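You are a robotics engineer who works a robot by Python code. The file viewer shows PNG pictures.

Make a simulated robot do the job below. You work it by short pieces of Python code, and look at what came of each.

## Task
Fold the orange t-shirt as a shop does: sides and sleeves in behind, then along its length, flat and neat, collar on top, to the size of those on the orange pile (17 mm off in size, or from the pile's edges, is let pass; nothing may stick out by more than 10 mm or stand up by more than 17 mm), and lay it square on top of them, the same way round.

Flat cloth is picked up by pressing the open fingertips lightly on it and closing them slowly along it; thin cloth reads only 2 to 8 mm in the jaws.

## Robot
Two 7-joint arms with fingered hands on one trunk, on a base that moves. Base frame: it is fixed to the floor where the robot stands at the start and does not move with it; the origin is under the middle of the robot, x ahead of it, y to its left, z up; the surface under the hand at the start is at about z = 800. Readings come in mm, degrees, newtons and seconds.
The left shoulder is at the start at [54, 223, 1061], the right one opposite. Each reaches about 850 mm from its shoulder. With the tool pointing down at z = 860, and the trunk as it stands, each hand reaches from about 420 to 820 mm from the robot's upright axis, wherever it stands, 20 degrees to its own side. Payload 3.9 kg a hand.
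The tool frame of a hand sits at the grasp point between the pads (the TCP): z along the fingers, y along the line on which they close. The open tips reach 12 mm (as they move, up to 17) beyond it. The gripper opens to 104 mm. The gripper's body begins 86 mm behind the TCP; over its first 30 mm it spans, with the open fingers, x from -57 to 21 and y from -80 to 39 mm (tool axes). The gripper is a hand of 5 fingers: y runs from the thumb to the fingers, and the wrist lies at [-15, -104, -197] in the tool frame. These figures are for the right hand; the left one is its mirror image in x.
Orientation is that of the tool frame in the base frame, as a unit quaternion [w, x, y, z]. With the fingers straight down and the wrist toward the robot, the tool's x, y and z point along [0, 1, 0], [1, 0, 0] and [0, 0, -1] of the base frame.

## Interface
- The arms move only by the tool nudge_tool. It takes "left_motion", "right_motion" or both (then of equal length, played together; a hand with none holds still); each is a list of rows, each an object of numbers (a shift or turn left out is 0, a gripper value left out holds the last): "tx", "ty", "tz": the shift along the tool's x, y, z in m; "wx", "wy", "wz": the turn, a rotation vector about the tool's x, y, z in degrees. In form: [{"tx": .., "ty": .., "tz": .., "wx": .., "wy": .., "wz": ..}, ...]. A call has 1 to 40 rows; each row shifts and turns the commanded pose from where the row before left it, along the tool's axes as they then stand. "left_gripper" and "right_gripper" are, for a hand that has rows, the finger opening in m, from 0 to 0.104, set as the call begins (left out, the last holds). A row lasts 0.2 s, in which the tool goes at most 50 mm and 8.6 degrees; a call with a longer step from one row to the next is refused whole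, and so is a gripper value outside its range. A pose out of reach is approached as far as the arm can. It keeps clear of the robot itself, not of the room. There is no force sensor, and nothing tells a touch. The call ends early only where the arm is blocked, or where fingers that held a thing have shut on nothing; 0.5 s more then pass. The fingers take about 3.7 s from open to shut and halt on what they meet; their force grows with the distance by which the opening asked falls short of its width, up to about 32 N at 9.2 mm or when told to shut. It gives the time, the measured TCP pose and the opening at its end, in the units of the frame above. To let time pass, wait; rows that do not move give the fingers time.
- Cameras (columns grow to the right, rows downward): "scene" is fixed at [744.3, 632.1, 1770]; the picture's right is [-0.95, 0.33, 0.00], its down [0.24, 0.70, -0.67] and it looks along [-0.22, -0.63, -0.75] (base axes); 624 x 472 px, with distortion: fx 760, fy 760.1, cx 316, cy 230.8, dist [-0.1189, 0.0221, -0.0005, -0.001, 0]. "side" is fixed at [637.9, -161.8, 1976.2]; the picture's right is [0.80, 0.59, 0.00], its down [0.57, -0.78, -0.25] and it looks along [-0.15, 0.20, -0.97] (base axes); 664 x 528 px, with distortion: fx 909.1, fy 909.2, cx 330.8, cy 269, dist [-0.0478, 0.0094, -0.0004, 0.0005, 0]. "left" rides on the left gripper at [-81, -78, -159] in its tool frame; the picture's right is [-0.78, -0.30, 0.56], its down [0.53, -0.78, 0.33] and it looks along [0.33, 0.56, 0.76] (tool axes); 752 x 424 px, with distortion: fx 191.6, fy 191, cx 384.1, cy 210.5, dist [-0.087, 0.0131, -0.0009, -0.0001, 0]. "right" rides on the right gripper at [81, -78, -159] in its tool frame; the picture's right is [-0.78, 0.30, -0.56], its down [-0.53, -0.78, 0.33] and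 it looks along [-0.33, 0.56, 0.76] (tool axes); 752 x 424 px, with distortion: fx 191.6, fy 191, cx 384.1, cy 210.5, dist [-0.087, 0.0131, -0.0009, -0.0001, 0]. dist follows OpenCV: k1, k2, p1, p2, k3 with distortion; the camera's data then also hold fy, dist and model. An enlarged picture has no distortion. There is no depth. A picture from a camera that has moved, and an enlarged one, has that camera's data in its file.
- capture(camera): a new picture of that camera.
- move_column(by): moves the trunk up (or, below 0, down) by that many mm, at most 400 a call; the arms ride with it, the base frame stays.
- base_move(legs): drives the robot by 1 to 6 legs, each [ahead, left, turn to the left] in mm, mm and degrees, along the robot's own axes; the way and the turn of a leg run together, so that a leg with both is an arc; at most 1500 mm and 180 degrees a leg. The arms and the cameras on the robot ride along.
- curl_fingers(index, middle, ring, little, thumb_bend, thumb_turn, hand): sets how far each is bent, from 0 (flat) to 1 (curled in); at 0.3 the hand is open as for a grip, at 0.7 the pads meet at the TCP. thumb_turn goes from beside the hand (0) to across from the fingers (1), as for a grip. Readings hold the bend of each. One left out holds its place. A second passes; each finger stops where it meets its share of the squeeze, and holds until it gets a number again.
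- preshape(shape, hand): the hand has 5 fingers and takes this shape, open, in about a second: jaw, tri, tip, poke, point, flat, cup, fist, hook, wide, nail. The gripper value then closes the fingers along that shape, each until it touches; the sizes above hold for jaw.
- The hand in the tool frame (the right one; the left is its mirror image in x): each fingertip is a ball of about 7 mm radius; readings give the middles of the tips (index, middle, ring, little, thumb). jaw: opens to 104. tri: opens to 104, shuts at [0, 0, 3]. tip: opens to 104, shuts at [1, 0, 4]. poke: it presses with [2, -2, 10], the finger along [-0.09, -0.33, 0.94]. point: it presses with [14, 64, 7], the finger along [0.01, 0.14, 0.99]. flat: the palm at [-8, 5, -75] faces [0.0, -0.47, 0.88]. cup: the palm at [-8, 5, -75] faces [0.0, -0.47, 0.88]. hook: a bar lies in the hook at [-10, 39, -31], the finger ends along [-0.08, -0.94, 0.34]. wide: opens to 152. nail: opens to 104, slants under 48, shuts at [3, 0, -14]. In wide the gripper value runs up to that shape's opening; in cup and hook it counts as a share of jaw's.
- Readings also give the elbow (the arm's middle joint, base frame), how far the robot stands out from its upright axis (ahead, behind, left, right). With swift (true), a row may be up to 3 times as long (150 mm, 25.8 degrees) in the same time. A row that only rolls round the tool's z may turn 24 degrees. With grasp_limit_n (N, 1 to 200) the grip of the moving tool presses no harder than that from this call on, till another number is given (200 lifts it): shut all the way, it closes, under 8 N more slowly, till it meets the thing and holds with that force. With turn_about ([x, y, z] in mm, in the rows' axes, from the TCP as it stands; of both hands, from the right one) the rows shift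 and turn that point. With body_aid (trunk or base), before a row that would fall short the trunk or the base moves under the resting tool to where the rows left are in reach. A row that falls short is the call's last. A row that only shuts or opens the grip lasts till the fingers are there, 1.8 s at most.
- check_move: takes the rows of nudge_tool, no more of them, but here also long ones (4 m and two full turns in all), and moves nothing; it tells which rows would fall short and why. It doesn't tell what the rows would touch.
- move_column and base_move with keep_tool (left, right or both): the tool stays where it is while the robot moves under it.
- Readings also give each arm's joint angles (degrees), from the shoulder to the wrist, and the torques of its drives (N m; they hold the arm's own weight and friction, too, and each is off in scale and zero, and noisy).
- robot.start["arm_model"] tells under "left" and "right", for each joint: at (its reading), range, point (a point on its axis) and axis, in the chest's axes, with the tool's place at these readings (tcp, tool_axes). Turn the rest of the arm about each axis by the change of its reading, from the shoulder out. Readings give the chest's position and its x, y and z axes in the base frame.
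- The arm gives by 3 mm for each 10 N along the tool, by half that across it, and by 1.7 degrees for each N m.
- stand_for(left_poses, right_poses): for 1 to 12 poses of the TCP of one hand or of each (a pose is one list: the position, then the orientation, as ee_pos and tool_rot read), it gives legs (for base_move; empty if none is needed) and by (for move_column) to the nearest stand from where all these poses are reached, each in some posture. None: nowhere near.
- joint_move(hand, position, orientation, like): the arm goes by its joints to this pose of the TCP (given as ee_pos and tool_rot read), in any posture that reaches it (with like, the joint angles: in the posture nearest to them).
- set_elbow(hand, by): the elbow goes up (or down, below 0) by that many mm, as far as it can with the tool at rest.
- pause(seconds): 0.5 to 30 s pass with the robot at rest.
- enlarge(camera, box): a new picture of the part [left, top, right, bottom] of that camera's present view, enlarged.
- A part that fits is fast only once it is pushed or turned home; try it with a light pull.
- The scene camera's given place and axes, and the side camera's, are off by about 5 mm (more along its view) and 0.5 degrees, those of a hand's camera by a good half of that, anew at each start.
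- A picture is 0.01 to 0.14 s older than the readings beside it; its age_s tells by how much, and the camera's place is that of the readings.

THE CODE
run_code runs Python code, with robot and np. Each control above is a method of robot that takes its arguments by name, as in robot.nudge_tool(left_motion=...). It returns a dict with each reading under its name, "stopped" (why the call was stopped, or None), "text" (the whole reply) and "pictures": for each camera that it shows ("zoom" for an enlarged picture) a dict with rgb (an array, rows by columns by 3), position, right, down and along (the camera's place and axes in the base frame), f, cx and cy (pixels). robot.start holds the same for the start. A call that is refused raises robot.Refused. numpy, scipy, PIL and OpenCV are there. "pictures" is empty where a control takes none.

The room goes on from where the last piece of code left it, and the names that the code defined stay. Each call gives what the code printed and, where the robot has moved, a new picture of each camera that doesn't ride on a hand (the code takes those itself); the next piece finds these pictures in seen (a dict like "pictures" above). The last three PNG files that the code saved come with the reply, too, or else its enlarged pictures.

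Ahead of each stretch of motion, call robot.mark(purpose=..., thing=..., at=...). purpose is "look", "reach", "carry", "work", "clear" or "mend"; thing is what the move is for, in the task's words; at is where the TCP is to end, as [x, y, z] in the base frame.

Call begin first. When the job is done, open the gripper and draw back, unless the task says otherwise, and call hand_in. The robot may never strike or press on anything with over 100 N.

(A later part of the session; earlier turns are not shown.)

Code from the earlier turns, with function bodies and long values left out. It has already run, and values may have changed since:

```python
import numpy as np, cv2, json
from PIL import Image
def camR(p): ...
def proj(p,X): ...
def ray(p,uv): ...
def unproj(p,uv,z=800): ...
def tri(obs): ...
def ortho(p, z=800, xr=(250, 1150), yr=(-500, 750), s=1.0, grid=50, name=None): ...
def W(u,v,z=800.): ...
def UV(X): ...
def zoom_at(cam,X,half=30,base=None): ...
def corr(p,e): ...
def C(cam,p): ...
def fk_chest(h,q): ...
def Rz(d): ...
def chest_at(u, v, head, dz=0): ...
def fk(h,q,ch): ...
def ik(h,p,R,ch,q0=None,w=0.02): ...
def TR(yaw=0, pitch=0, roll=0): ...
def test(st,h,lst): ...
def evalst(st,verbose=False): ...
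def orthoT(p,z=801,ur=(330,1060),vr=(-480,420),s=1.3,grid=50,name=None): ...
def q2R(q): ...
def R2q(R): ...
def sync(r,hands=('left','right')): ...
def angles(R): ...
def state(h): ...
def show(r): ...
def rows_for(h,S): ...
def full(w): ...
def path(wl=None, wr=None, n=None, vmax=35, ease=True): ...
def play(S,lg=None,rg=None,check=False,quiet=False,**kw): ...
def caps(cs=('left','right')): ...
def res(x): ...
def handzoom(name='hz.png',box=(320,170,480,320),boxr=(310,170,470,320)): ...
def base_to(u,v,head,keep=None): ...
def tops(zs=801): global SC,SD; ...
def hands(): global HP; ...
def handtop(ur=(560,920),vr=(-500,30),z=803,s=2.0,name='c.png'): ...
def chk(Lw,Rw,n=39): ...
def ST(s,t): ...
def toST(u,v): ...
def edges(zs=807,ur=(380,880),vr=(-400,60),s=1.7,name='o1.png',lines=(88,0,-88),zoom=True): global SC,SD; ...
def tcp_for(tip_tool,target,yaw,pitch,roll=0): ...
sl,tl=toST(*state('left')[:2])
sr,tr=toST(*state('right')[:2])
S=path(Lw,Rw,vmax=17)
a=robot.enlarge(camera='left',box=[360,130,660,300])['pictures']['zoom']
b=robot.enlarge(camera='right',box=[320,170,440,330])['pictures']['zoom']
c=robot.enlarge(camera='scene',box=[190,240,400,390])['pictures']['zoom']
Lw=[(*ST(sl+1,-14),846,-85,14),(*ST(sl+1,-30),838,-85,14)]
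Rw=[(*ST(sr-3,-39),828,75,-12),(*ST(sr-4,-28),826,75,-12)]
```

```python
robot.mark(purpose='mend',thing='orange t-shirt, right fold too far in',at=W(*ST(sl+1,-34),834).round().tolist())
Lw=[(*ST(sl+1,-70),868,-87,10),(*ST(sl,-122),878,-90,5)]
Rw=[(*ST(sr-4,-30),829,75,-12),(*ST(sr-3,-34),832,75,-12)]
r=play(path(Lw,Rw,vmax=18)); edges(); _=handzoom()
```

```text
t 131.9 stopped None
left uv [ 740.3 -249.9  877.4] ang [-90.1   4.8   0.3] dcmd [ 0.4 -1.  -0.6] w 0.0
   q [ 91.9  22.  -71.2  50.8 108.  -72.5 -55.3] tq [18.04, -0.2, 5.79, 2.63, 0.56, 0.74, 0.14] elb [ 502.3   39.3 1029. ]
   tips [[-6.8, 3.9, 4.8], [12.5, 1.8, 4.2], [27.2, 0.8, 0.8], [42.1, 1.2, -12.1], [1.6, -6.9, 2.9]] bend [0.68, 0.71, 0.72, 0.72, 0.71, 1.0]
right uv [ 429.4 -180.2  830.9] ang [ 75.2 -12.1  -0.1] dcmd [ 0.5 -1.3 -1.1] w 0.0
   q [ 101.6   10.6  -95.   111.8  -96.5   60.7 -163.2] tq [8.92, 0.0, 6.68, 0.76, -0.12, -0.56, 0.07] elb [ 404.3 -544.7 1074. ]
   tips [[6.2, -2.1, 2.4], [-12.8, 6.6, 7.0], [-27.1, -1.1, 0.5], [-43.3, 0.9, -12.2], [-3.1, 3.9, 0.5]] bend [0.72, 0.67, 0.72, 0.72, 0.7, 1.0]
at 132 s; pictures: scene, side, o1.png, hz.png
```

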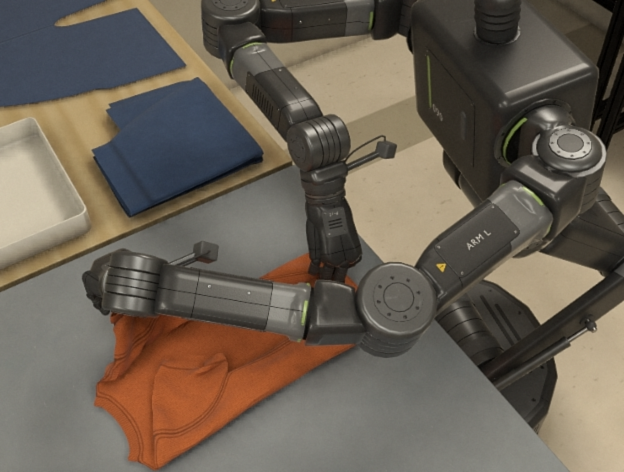

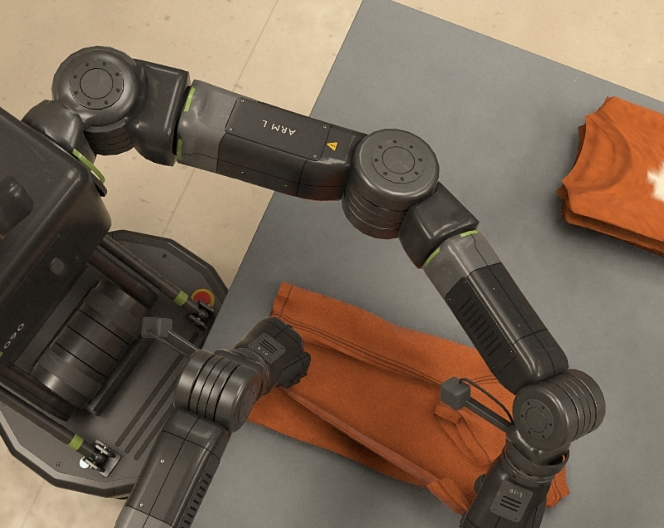

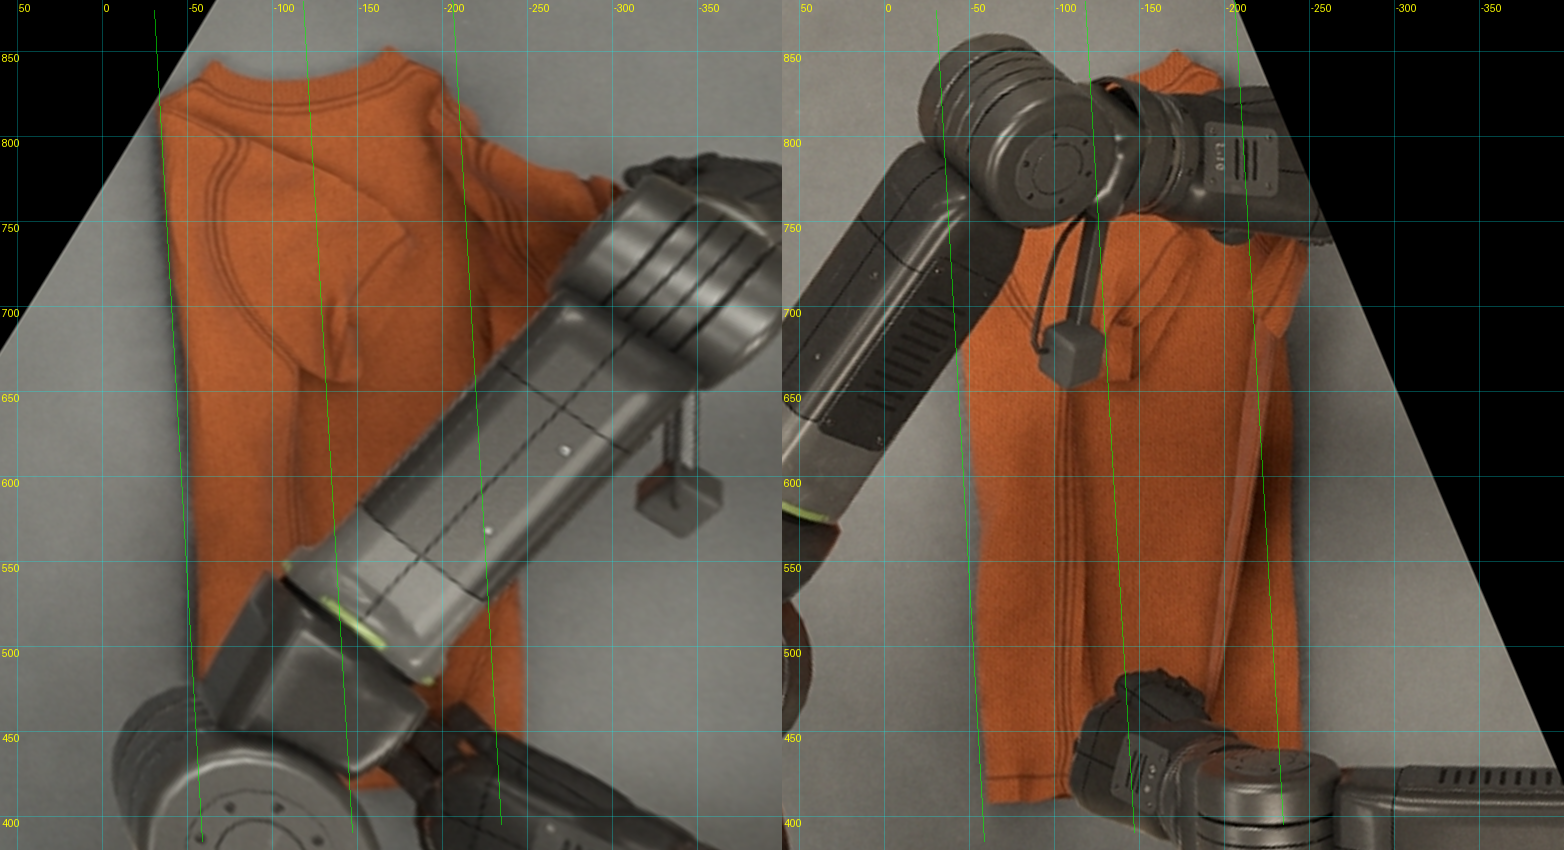

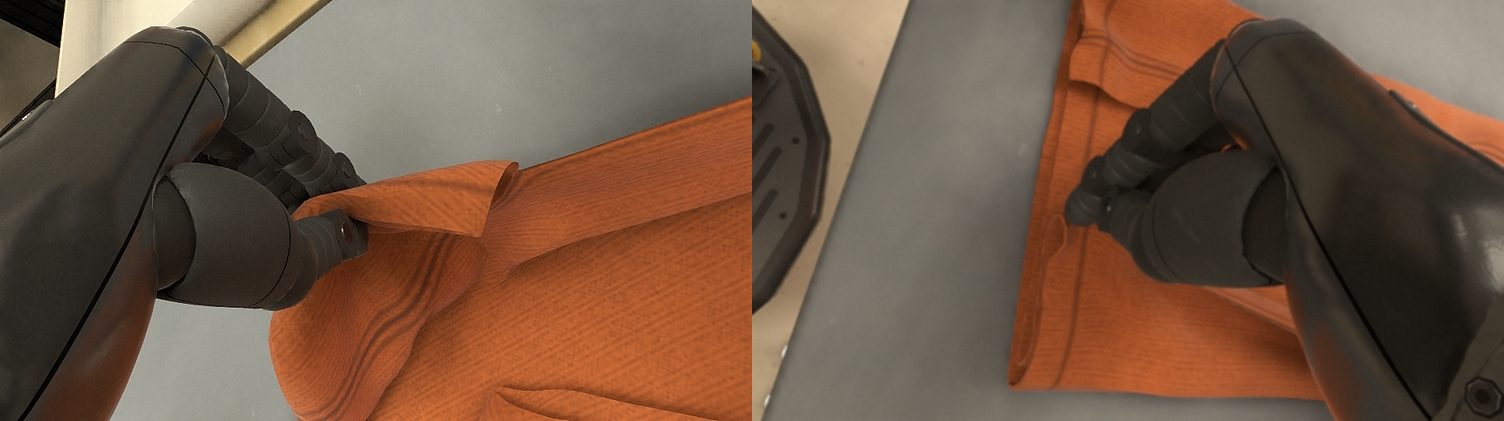

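```python
r=play(path([(*ST(sl,-156),870,-90,3)],None,vmax=12)); edges(); _=handzoom(box=(320,170,520,370))
```

```text
t 133.8 stopped None
left uv [ 742.1 -283.3  869.6] ang [-90.2   2.9   0.1] dcmd [ 0.2 -0.5 -0.4] w 0.0
   q [ 92.7  15.3 -72.   44.3 105.9 -72.6 -55.2] tq [19.08, -0.97, 5.18, 2.24, 0.55, 0.77, 0.03] elb [ 505.8    1.5 1032. ]
   tips [[-6.8, 3.9, 4.8], [12.5, 1.8, 4.2], [27.2, 0.8, 0.8], [42.1, 1.2, -12.1], [1.6, -6.9, 2.9]] bend [0.68, 0.71, 0.72, 0.72, 0.71, 1.0]
right uv [ 429.2 -180.3  830.9] ang [ 75.2 -12.1  -0.2] dcmd [ 0.3 -1.3 -1.1] w 0.0
   q [ 101.6   10.6  -95.   111.8  -96.5   60.7 -163.2] tq [8.38, -0.04, 6.77, 0.54, 0.13, -0.62, 0.02] elb [ 404.3 -544.7 1074. ]
   tips [[6.2, -2.1, 2.4], [-12.8, 6.6, 7.0], [-27.1, -1.1, 0.5], [-43.3, 0.9, -12.2], [-3.1, 3.9, 0.5]] bend [0.72, 0.67, 0.72, 0.72, 0.7, 1.0]
at 134 s; pictures: scene, side, o1.png, hz.png
```

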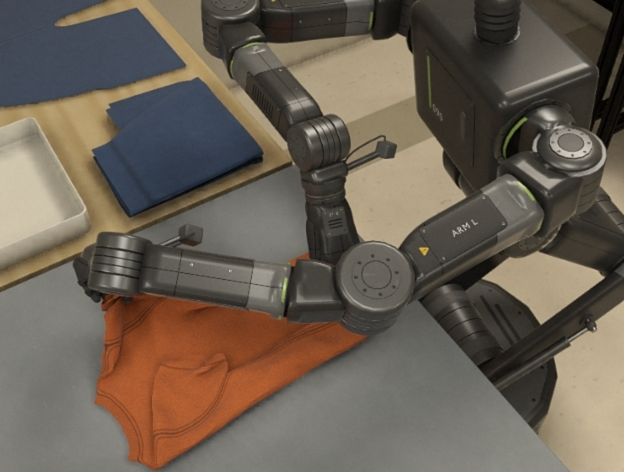

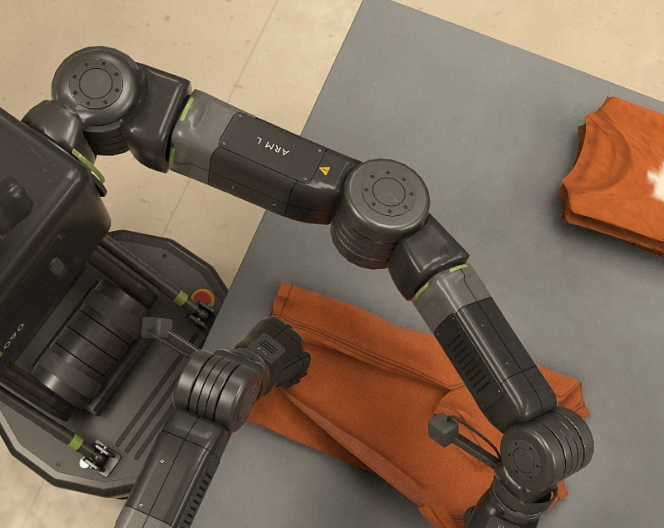

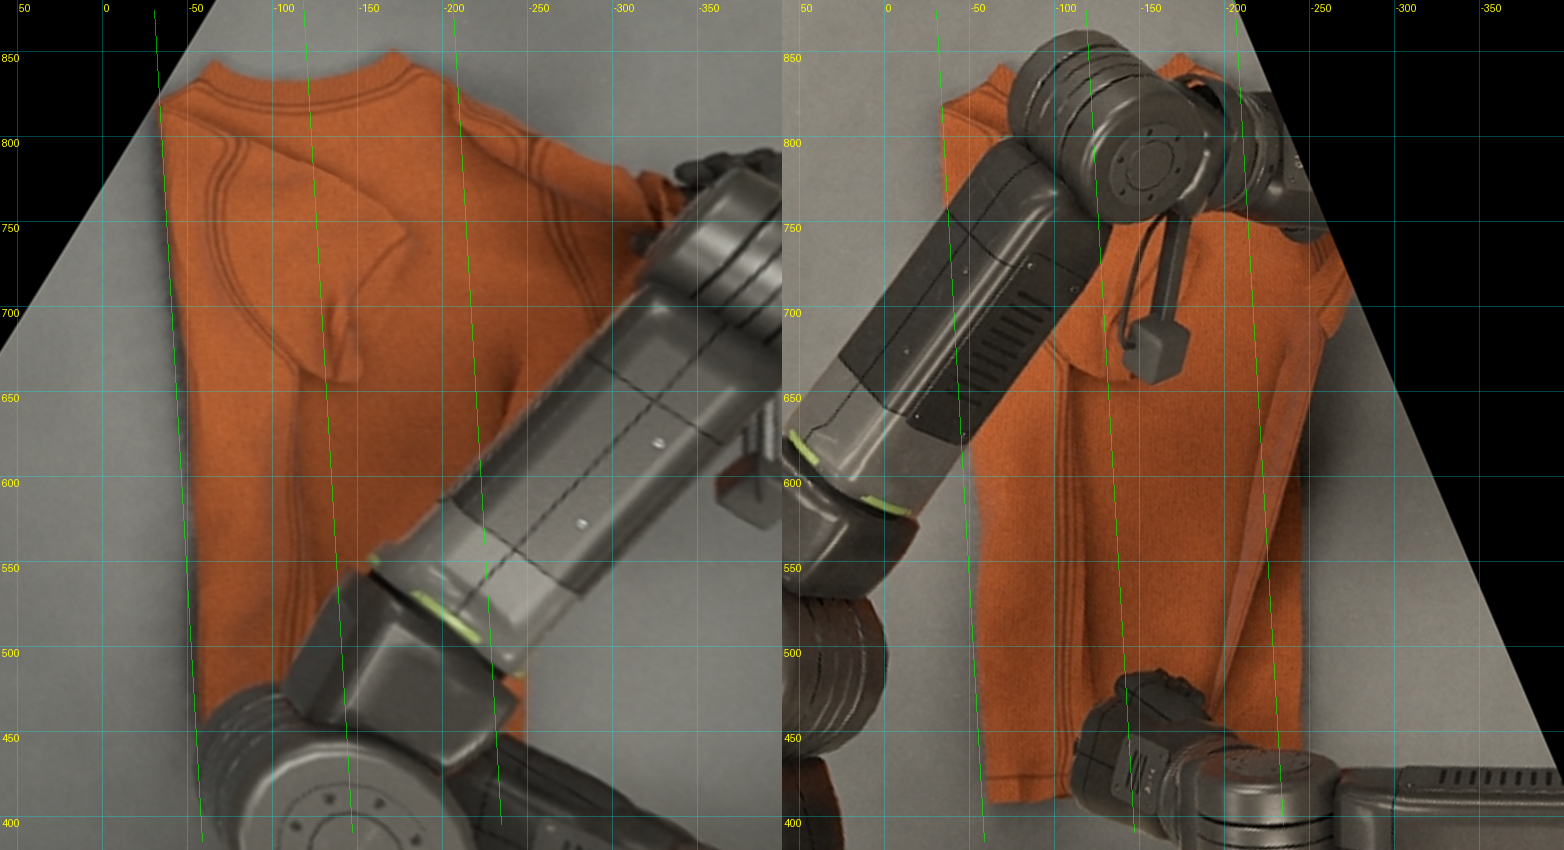

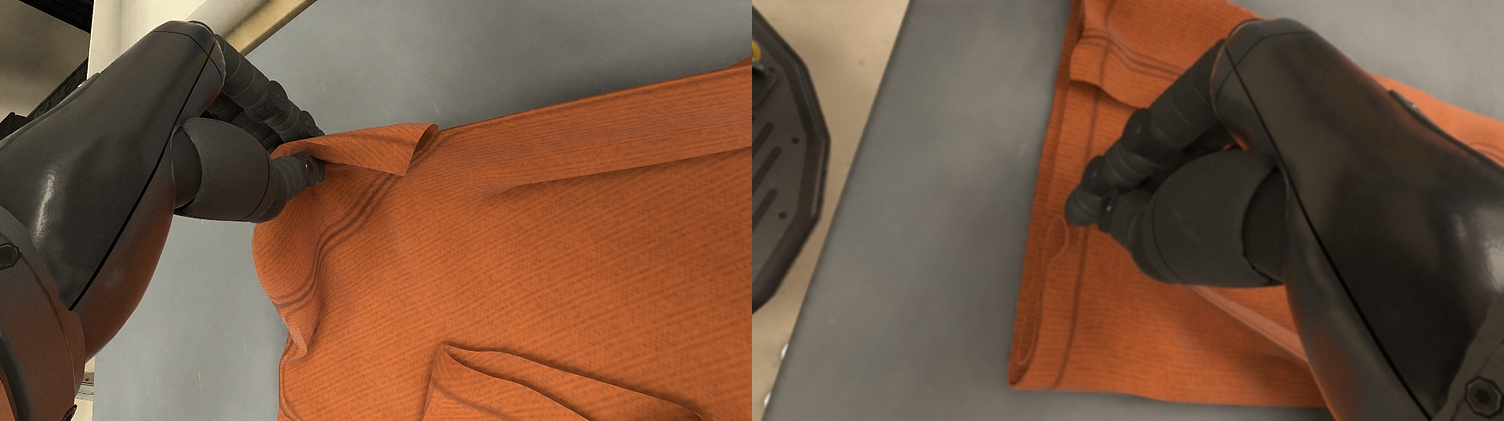

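```python
robot.mark(purpose='work',thing='orange t-shirt, fold right side and sleeve in',at=W(*ST(sl+2,-32),834).round().tolist())
Lw=[(*ST(sl+1,-115),882,-89,6),(*ST(sl+2,-65),868,-87,11),(*ST(sl+3,-35),836,-85,15)]
Rw=[(*ST(sr-3,-30),832,75,-12),(*ST(sr-4,-23),830,75,-12),(*ST(sr-5,-16),825,75,-12)]
r=play(path(Lw,Rw,vmax=16)); edges(); _=handzoom(box=(320,150,520,350))
```

```text
t 136.6 stopped None
left uv [ 738.3 -162.3  836.3] ang [-85.1  14.8   0.1] dcmd [ 0.4 -0.4  0.3] w 0.0
   q [ 80.8  37.7 -65.3  61.6 115.1 -65.7 -62.2] tq [16.25, 0.99, 5.91, 2.54, 0.72, 0.5, 0.13] elb [468.7 128.4 985. ]
   tips [[-6.8, 3.9, 4.8], [12.5, 1.8, 4.2], [27.2, 0.8, 0.8], [42.1, 1.2, -12.1], [0.8, -7.7, 3.4]] bend [0.68, 0.71, 0.72, 0.72, 0.71, 1.0]
right uv [ 425.7 -162.2  823.7] ang [ 75.2 -12.1  -0.1] dcmd [-0.1 -1.1 -1.3] w 0.0
   q [ 101.6    7.4  -96.4  110.2  -97.6   59.5 -161.2] tq [8.5, 0.04, 6.83, -0.04, -0.15, -0.52, -0.05] elb [ 409.4 -527.4 1074. ]
   tips [[6.2, -2.1, 2.4], [-12.8, 6.6, 7.0], [-27.1, -1.1, 0.5], [-43.3, 0.9, -12.2], [-3.1, 3.9, 0.5]] bend [0.72, 0.67, 0.72, 0.72, 0.7, 1.0]
at 137 s; pictures: scene, side, o1.png, hz.png
```

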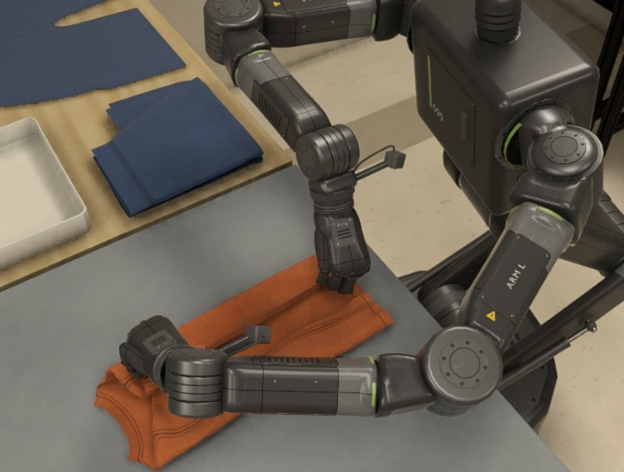

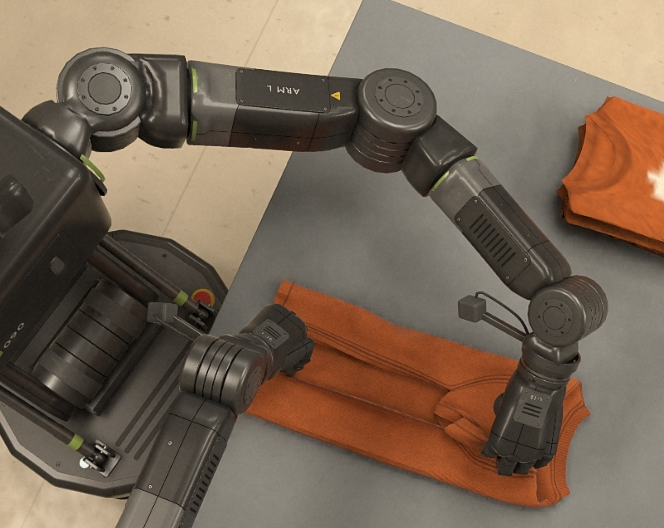

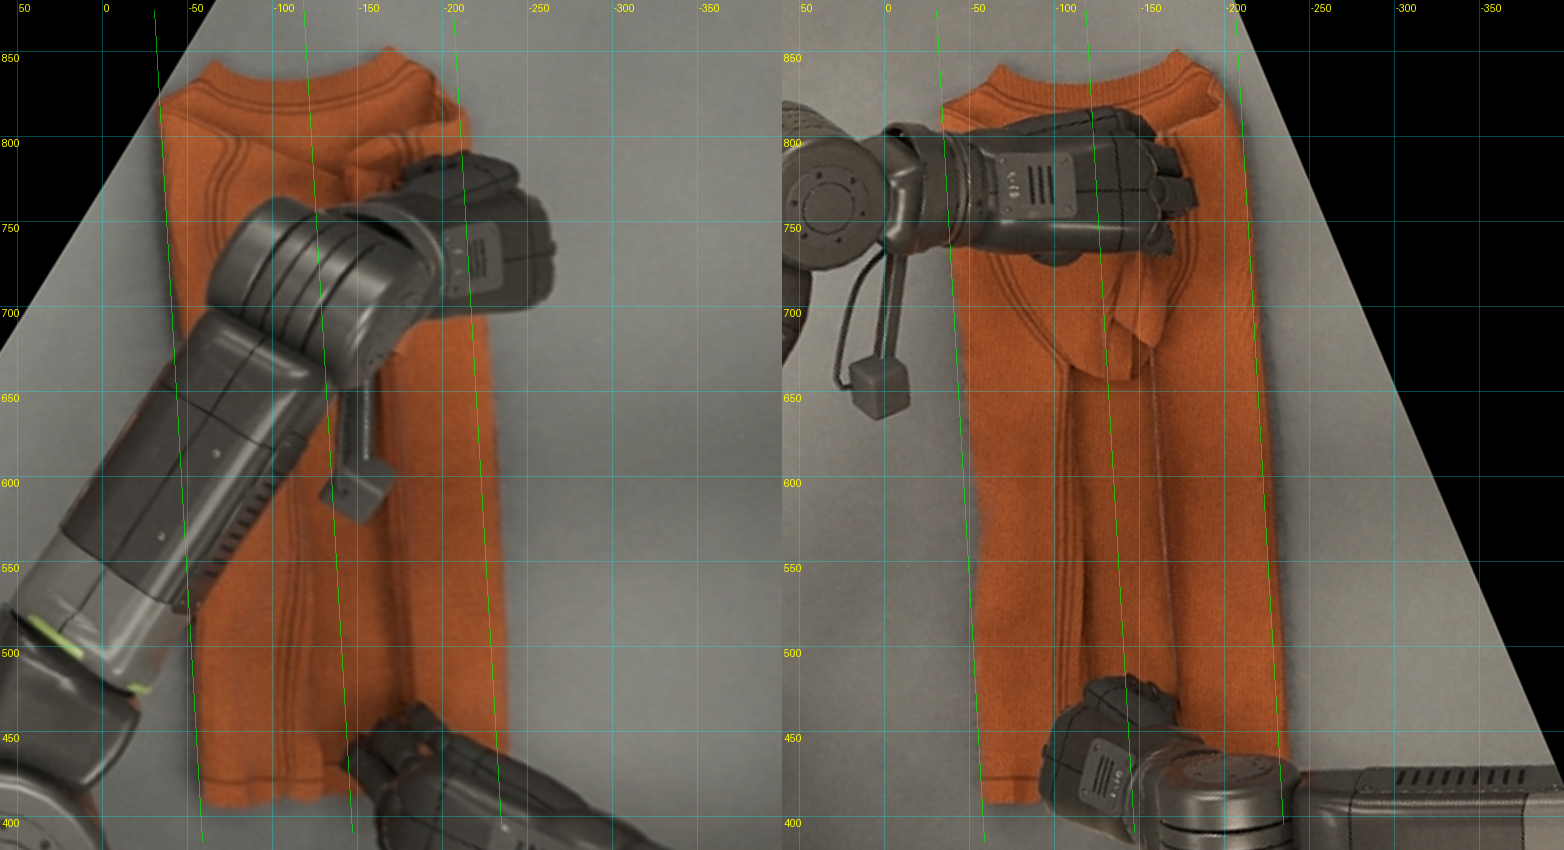

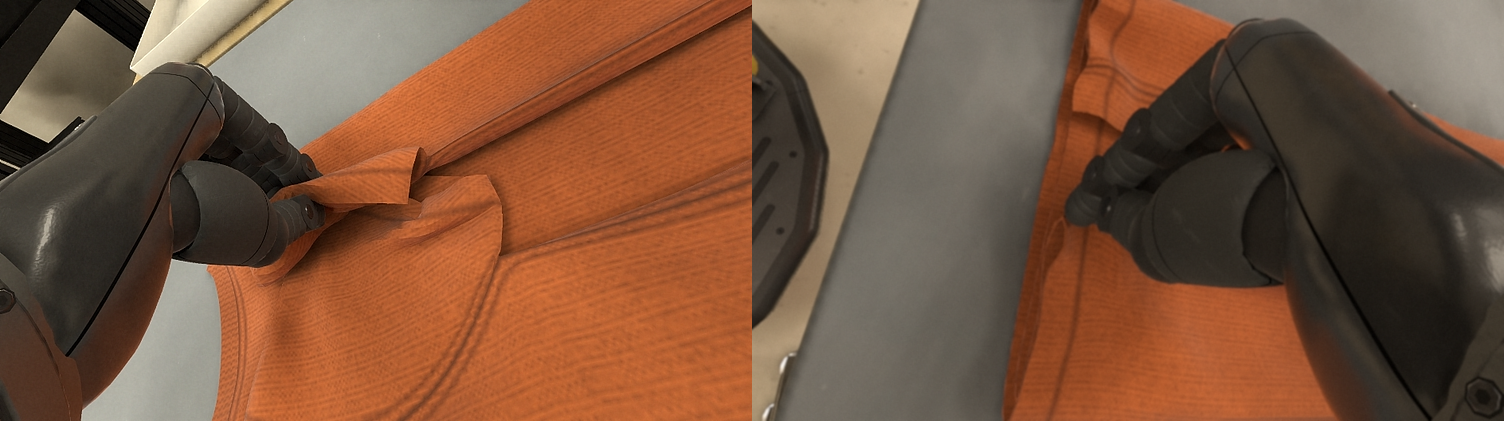

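```python
r=play(path([(*ST(sl+3,-29),833,-85,15)],[(*ST(sr-5,-13),822,75,-12)],n=4)); edges()
a=robot.enlarge(camera='left',box=[340,190,470,290])['pictures']['zoom']; Image.fromarray(a['rgb']).resize((1504,842),Image.LANCZOS).save('a.png')
b=robot.enlarge(camera='scene',box=[85,340,205,430])['pictures']['zoom']; Image.fromarray(b['rgb']).resize((1248,942),Image.LANCZOS).save('b.png')
```

```text
t 137.7 stopped None
left uv [ 737.8 -156.6  833.3] ang [-85.1  14.7  -0. ] dcmd [ 0.3 -0.7  0.3] w 0.0
   q [ 80.3  38.3 -64.9  61.6 115.2 -66.  -62.8] tq [16.33, 1.63, 5.98, 3.21, 0.6, 0.61, 0.17] elb [467.4 131.7 983. ]
   tips [[-6.8, 3.9, 4.8], [12.5, 1.8, 4.2], [27.2, 0.8, 0.8], [42.1, 1.2, -12.1], [0.7, -7.1, 2.5]] bend [0.68, 0.71, 0.72, 0.72, 0.71, 1.0]
right uv [ 425.3 -158.9  821.1] ang [ 75.2 -12.1  -0.1] dcmd [-0.3 -0.8 -0.9] w 0.0
   q [ 101.4    6.8  -96.6  109.8  -98.1   59.4 -160.8] tq [8.29, -0.12, 6.82, -0.02, -0.23, -0.51, 0.07] elb [ 410.3 -523.5 1073. ]
   tips [[6.2, -2.1, 2.4], [-12.8, 6.6, 7.0], [-27.1, -1.1, 0.5], [-43.3, 0.9, -12.2], [-3.1, 3.9, 0.5]] bend [0.72, 0.67, 0.72, 0.72, 0.7, 1.0]
at 138 s; pictures: scene, side, o1.png, a.png, b.png
```

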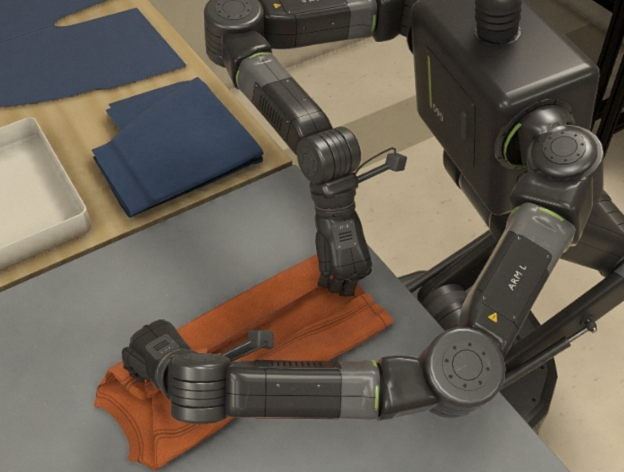

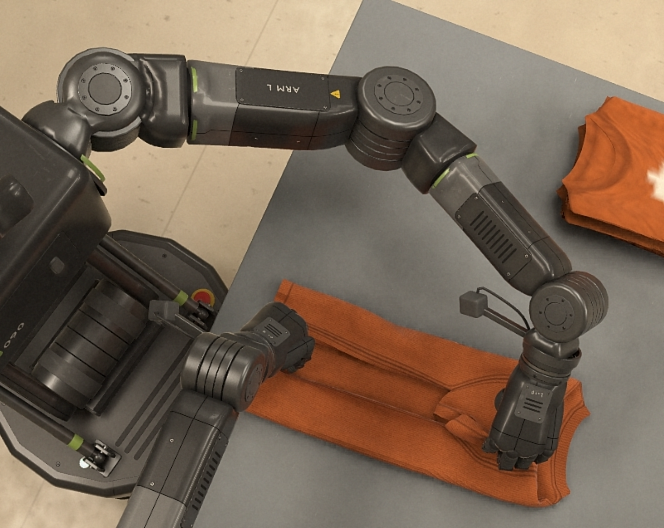

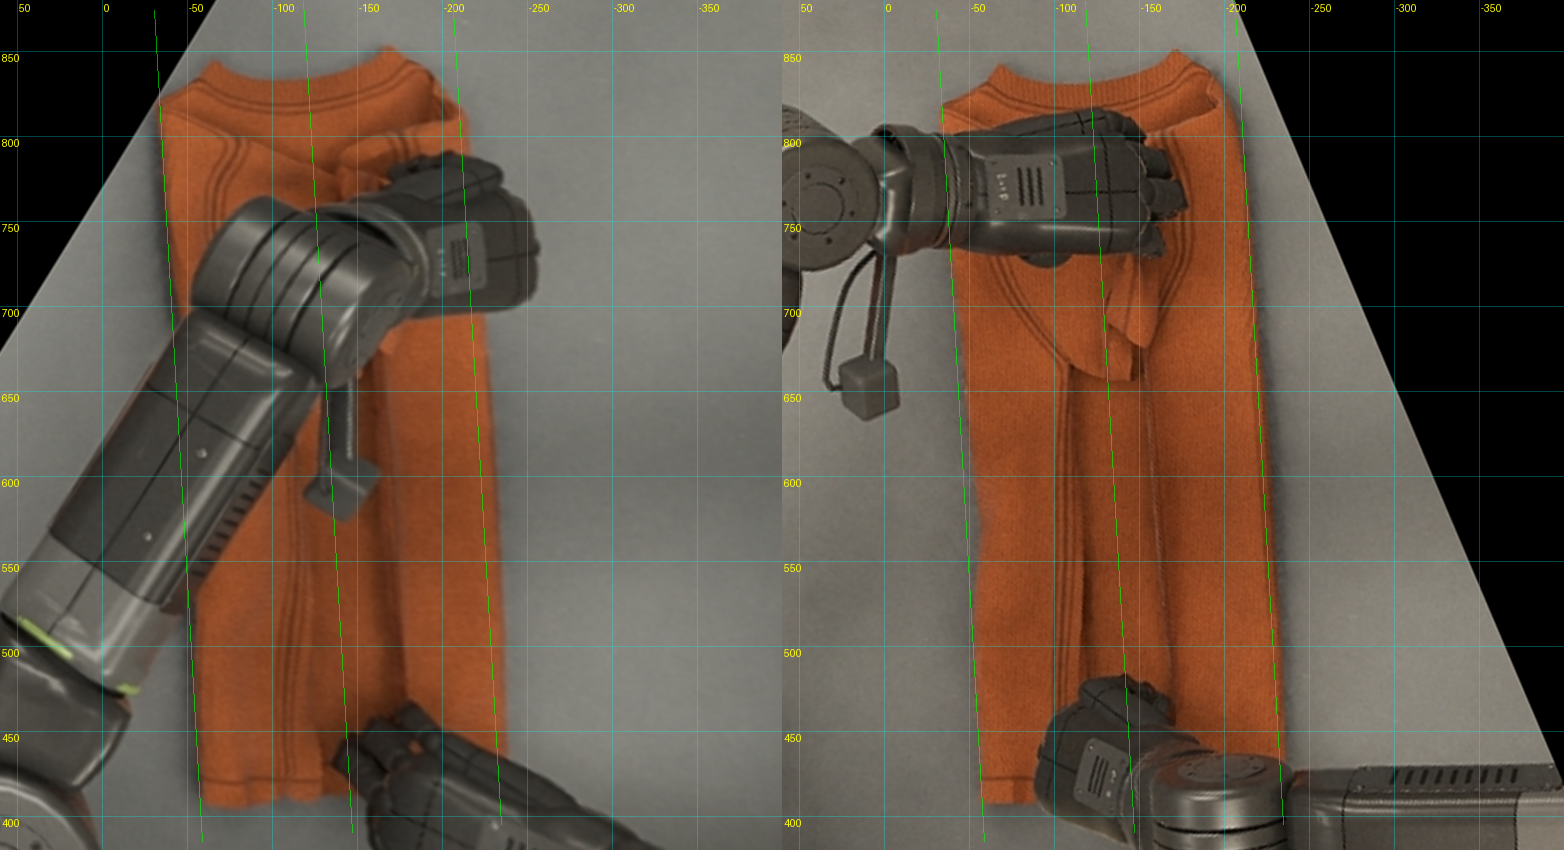

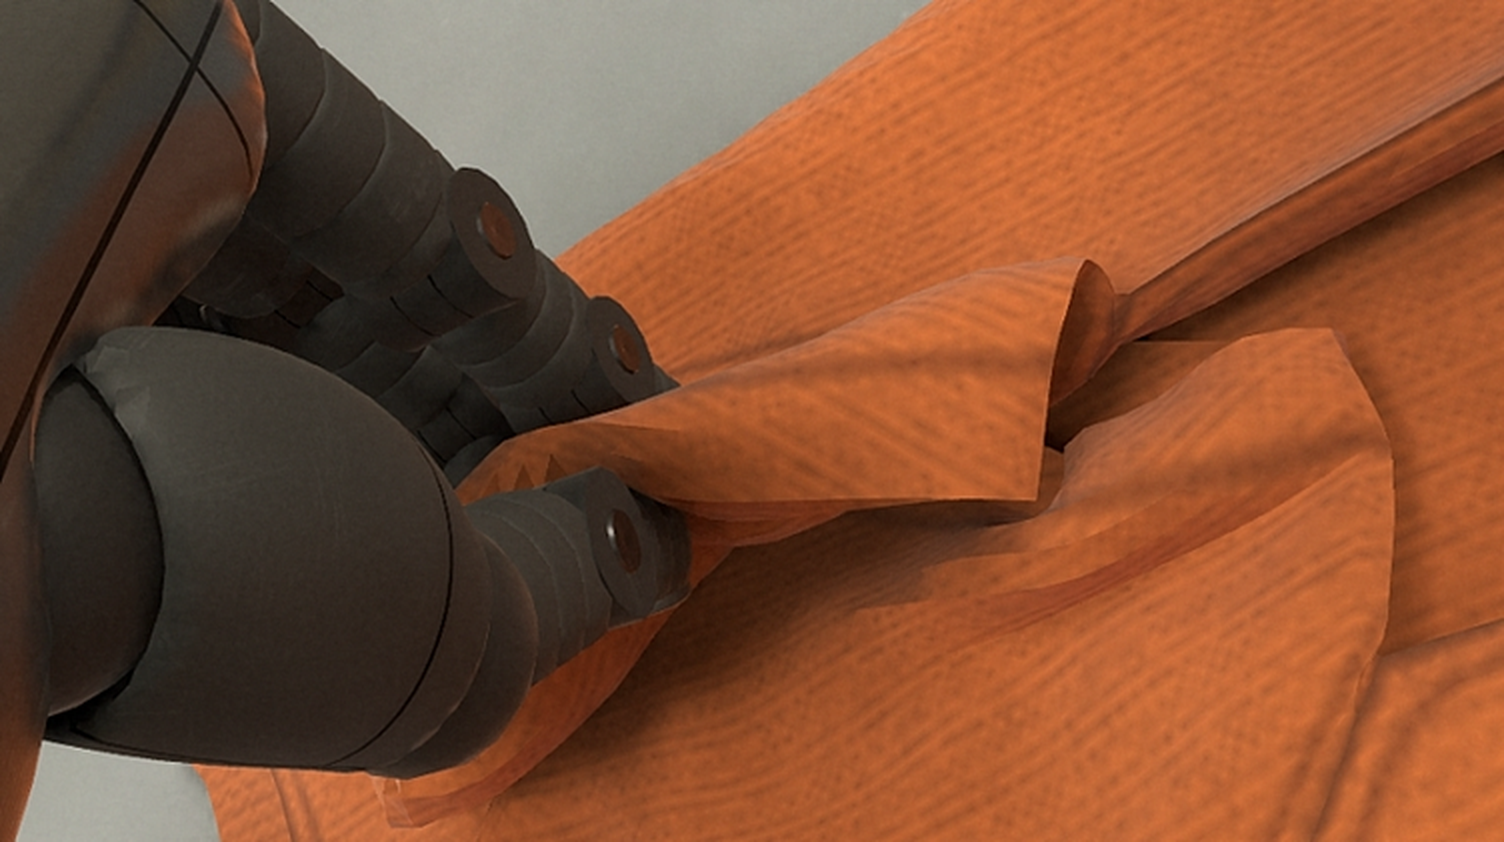

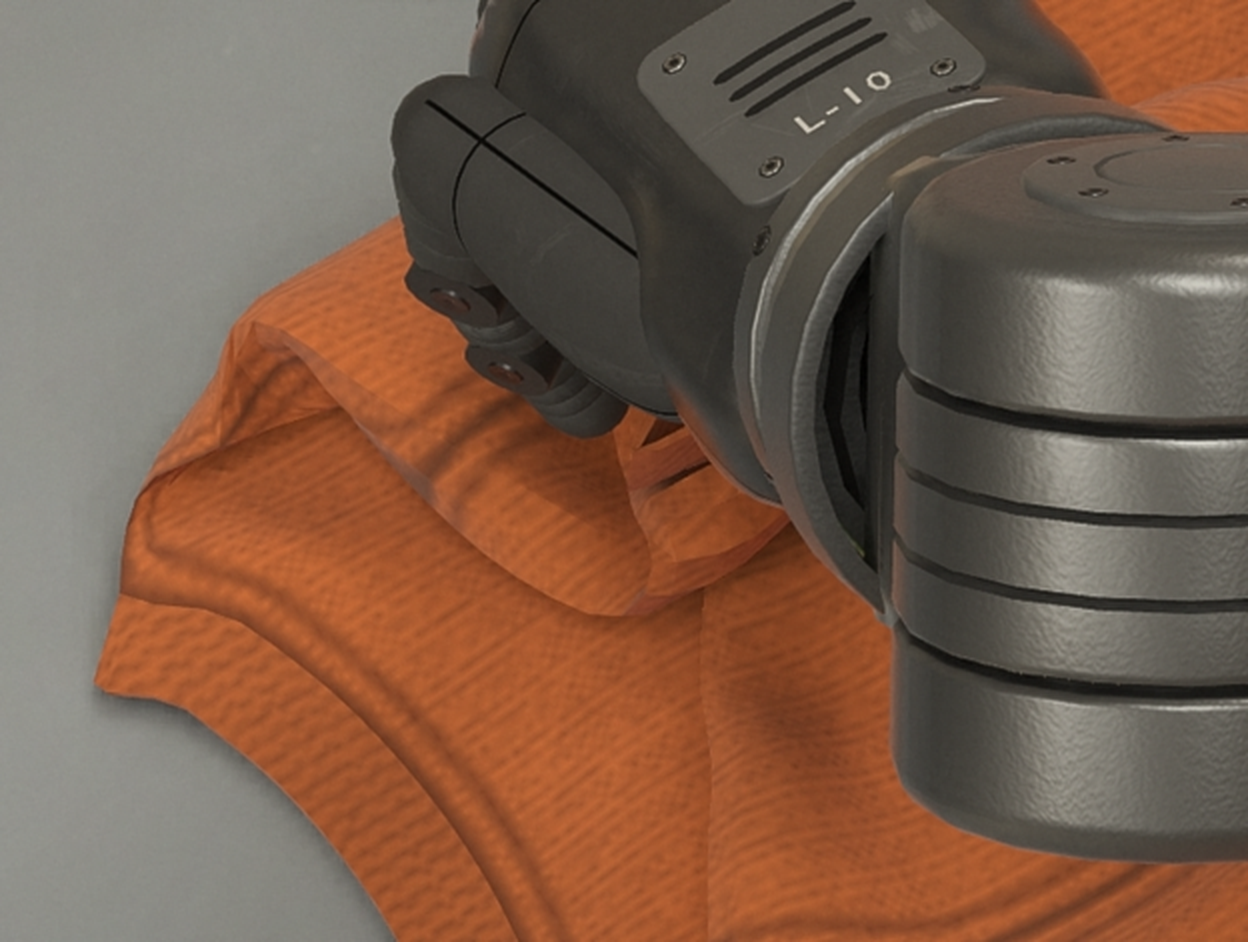

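```python
robot.mark(purpose='clear',thing='orange t-shirt',at=W(733,-85,832).round().tolist())
Lw=[(738,-148,833,-85,12),(736,-120,831,-85,7),(733,-80,830,-85,4)]
Rw=[(425,-155,826,75,-7),(425,-150,836,72,-2),(425,-148,856,66,0)]
r=play(path(Lw,Rw,n=13,ease=True),lg=28,rg=30); edges(); _=handzoom(box=(330,130,530,330))
```

```text
t 140.9 stopped None
left uv [733.8 -80.5 830.6] ang [-85.2   4.    0.1] dcmd [ 0.8 -0.5  0.6] w 29.4
   q [ 83.3  43.4 -67.2  62.3 109.8 -73.8 -61.8] tq [16.19, 1.74, 6.02, 2.9, 0.65, 0.5, 0.23] elb [ 458.1  157.6 1001. ]
   tips [[-5.9, 20.4, 3.9], [10.4, 21.2, 3.7], [26.3, 22.4, 0.2], [43.2, 23.7, -12.0], [0.8, -23.1, 3.4]] bend [0.59, 0.59, 0.59, 0.59, 0.58, 1.0]
right uv [ 424.7 -148.9  854.8] ang [66.2 -0.2  0.1] dcmd [-0.3 -0.9 -1.2] w 29.0
   q [ 100.4   12.3  -92.6  118.5 -110.2   55.8 -144.4] tq [8.68, -0.22, 6.87, -0.02, -0.43, -0.6, -0.07] elb [ 401.3 -553.2 1068. ]
   tips [[6.4, 21.4, 5.1], [-11.0, 21.3, 4.3], [-27.3, 23.3, -0.1], [-42.9, 23.9, -11.3], [0.3, -22.6, 3.2]] bend [0.58, 0.58, 0.58, 0.59, 0.58, 1.0]
at 141 s; pictures: scene, side, o1.png, hz.png
```

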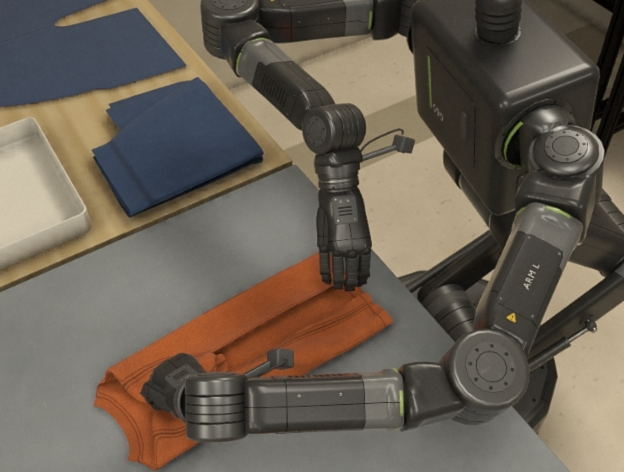

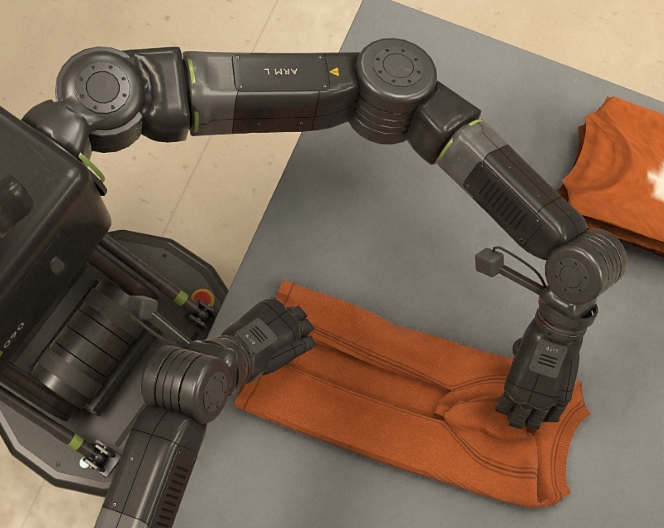

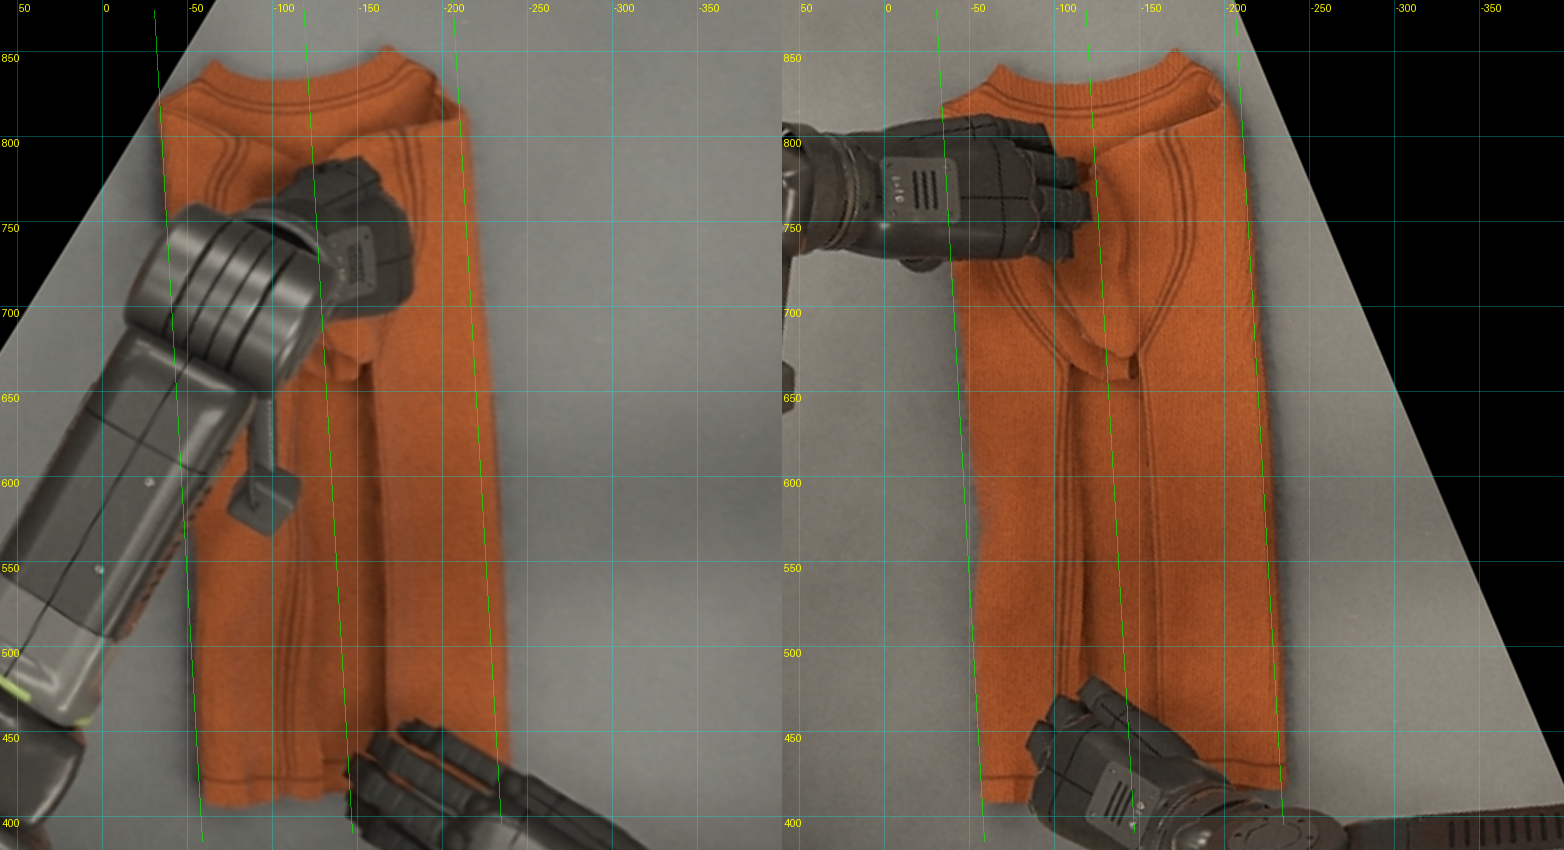

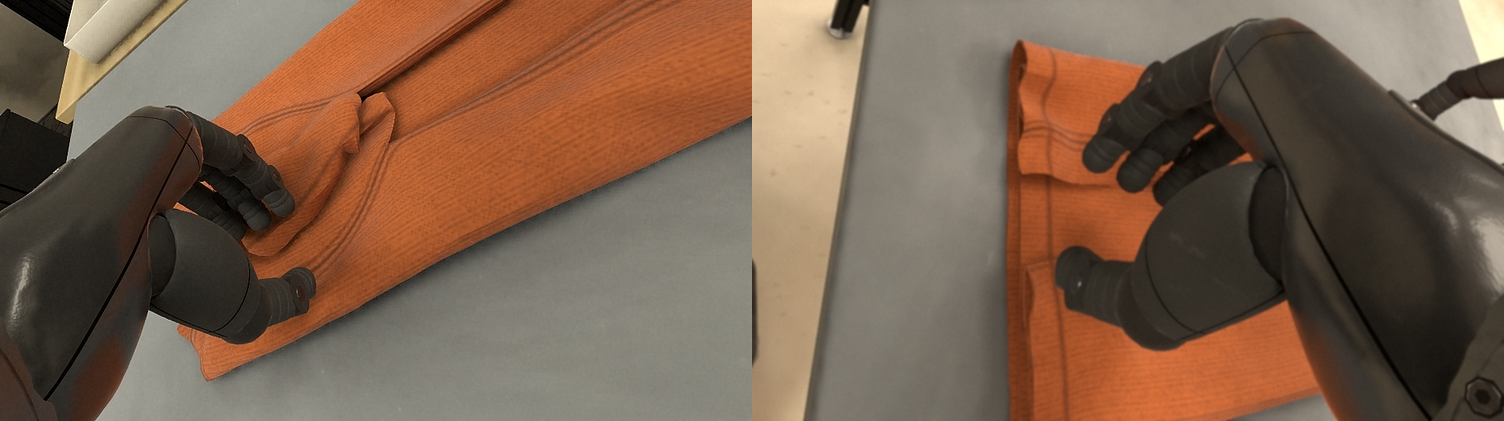

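```python
a=robot.enlarge(camera='left',box=[350,170,490,330])['pictures']['zoom']; Image.fromarray(a['rgb']).resize((1504,842),Image.LANCZOS).save('a.png')
b=robot.enlarge(camera='scene',box=[85,330,245,450])['pictures']['zoom']; Image.fromarray(b['rgb']).resize((1248,942),Image.LANCZOS).save('b.png')
c=robot.enlarge(camera='side',box=[420,370,600,520])['pictures']['zoom']; Image.fromarray(c['rgb']).resize((1328,1048),Image.LANCZOS).save('c.png')
```

```text
at 141 s; pictures: a.png, b.png, c.png
```

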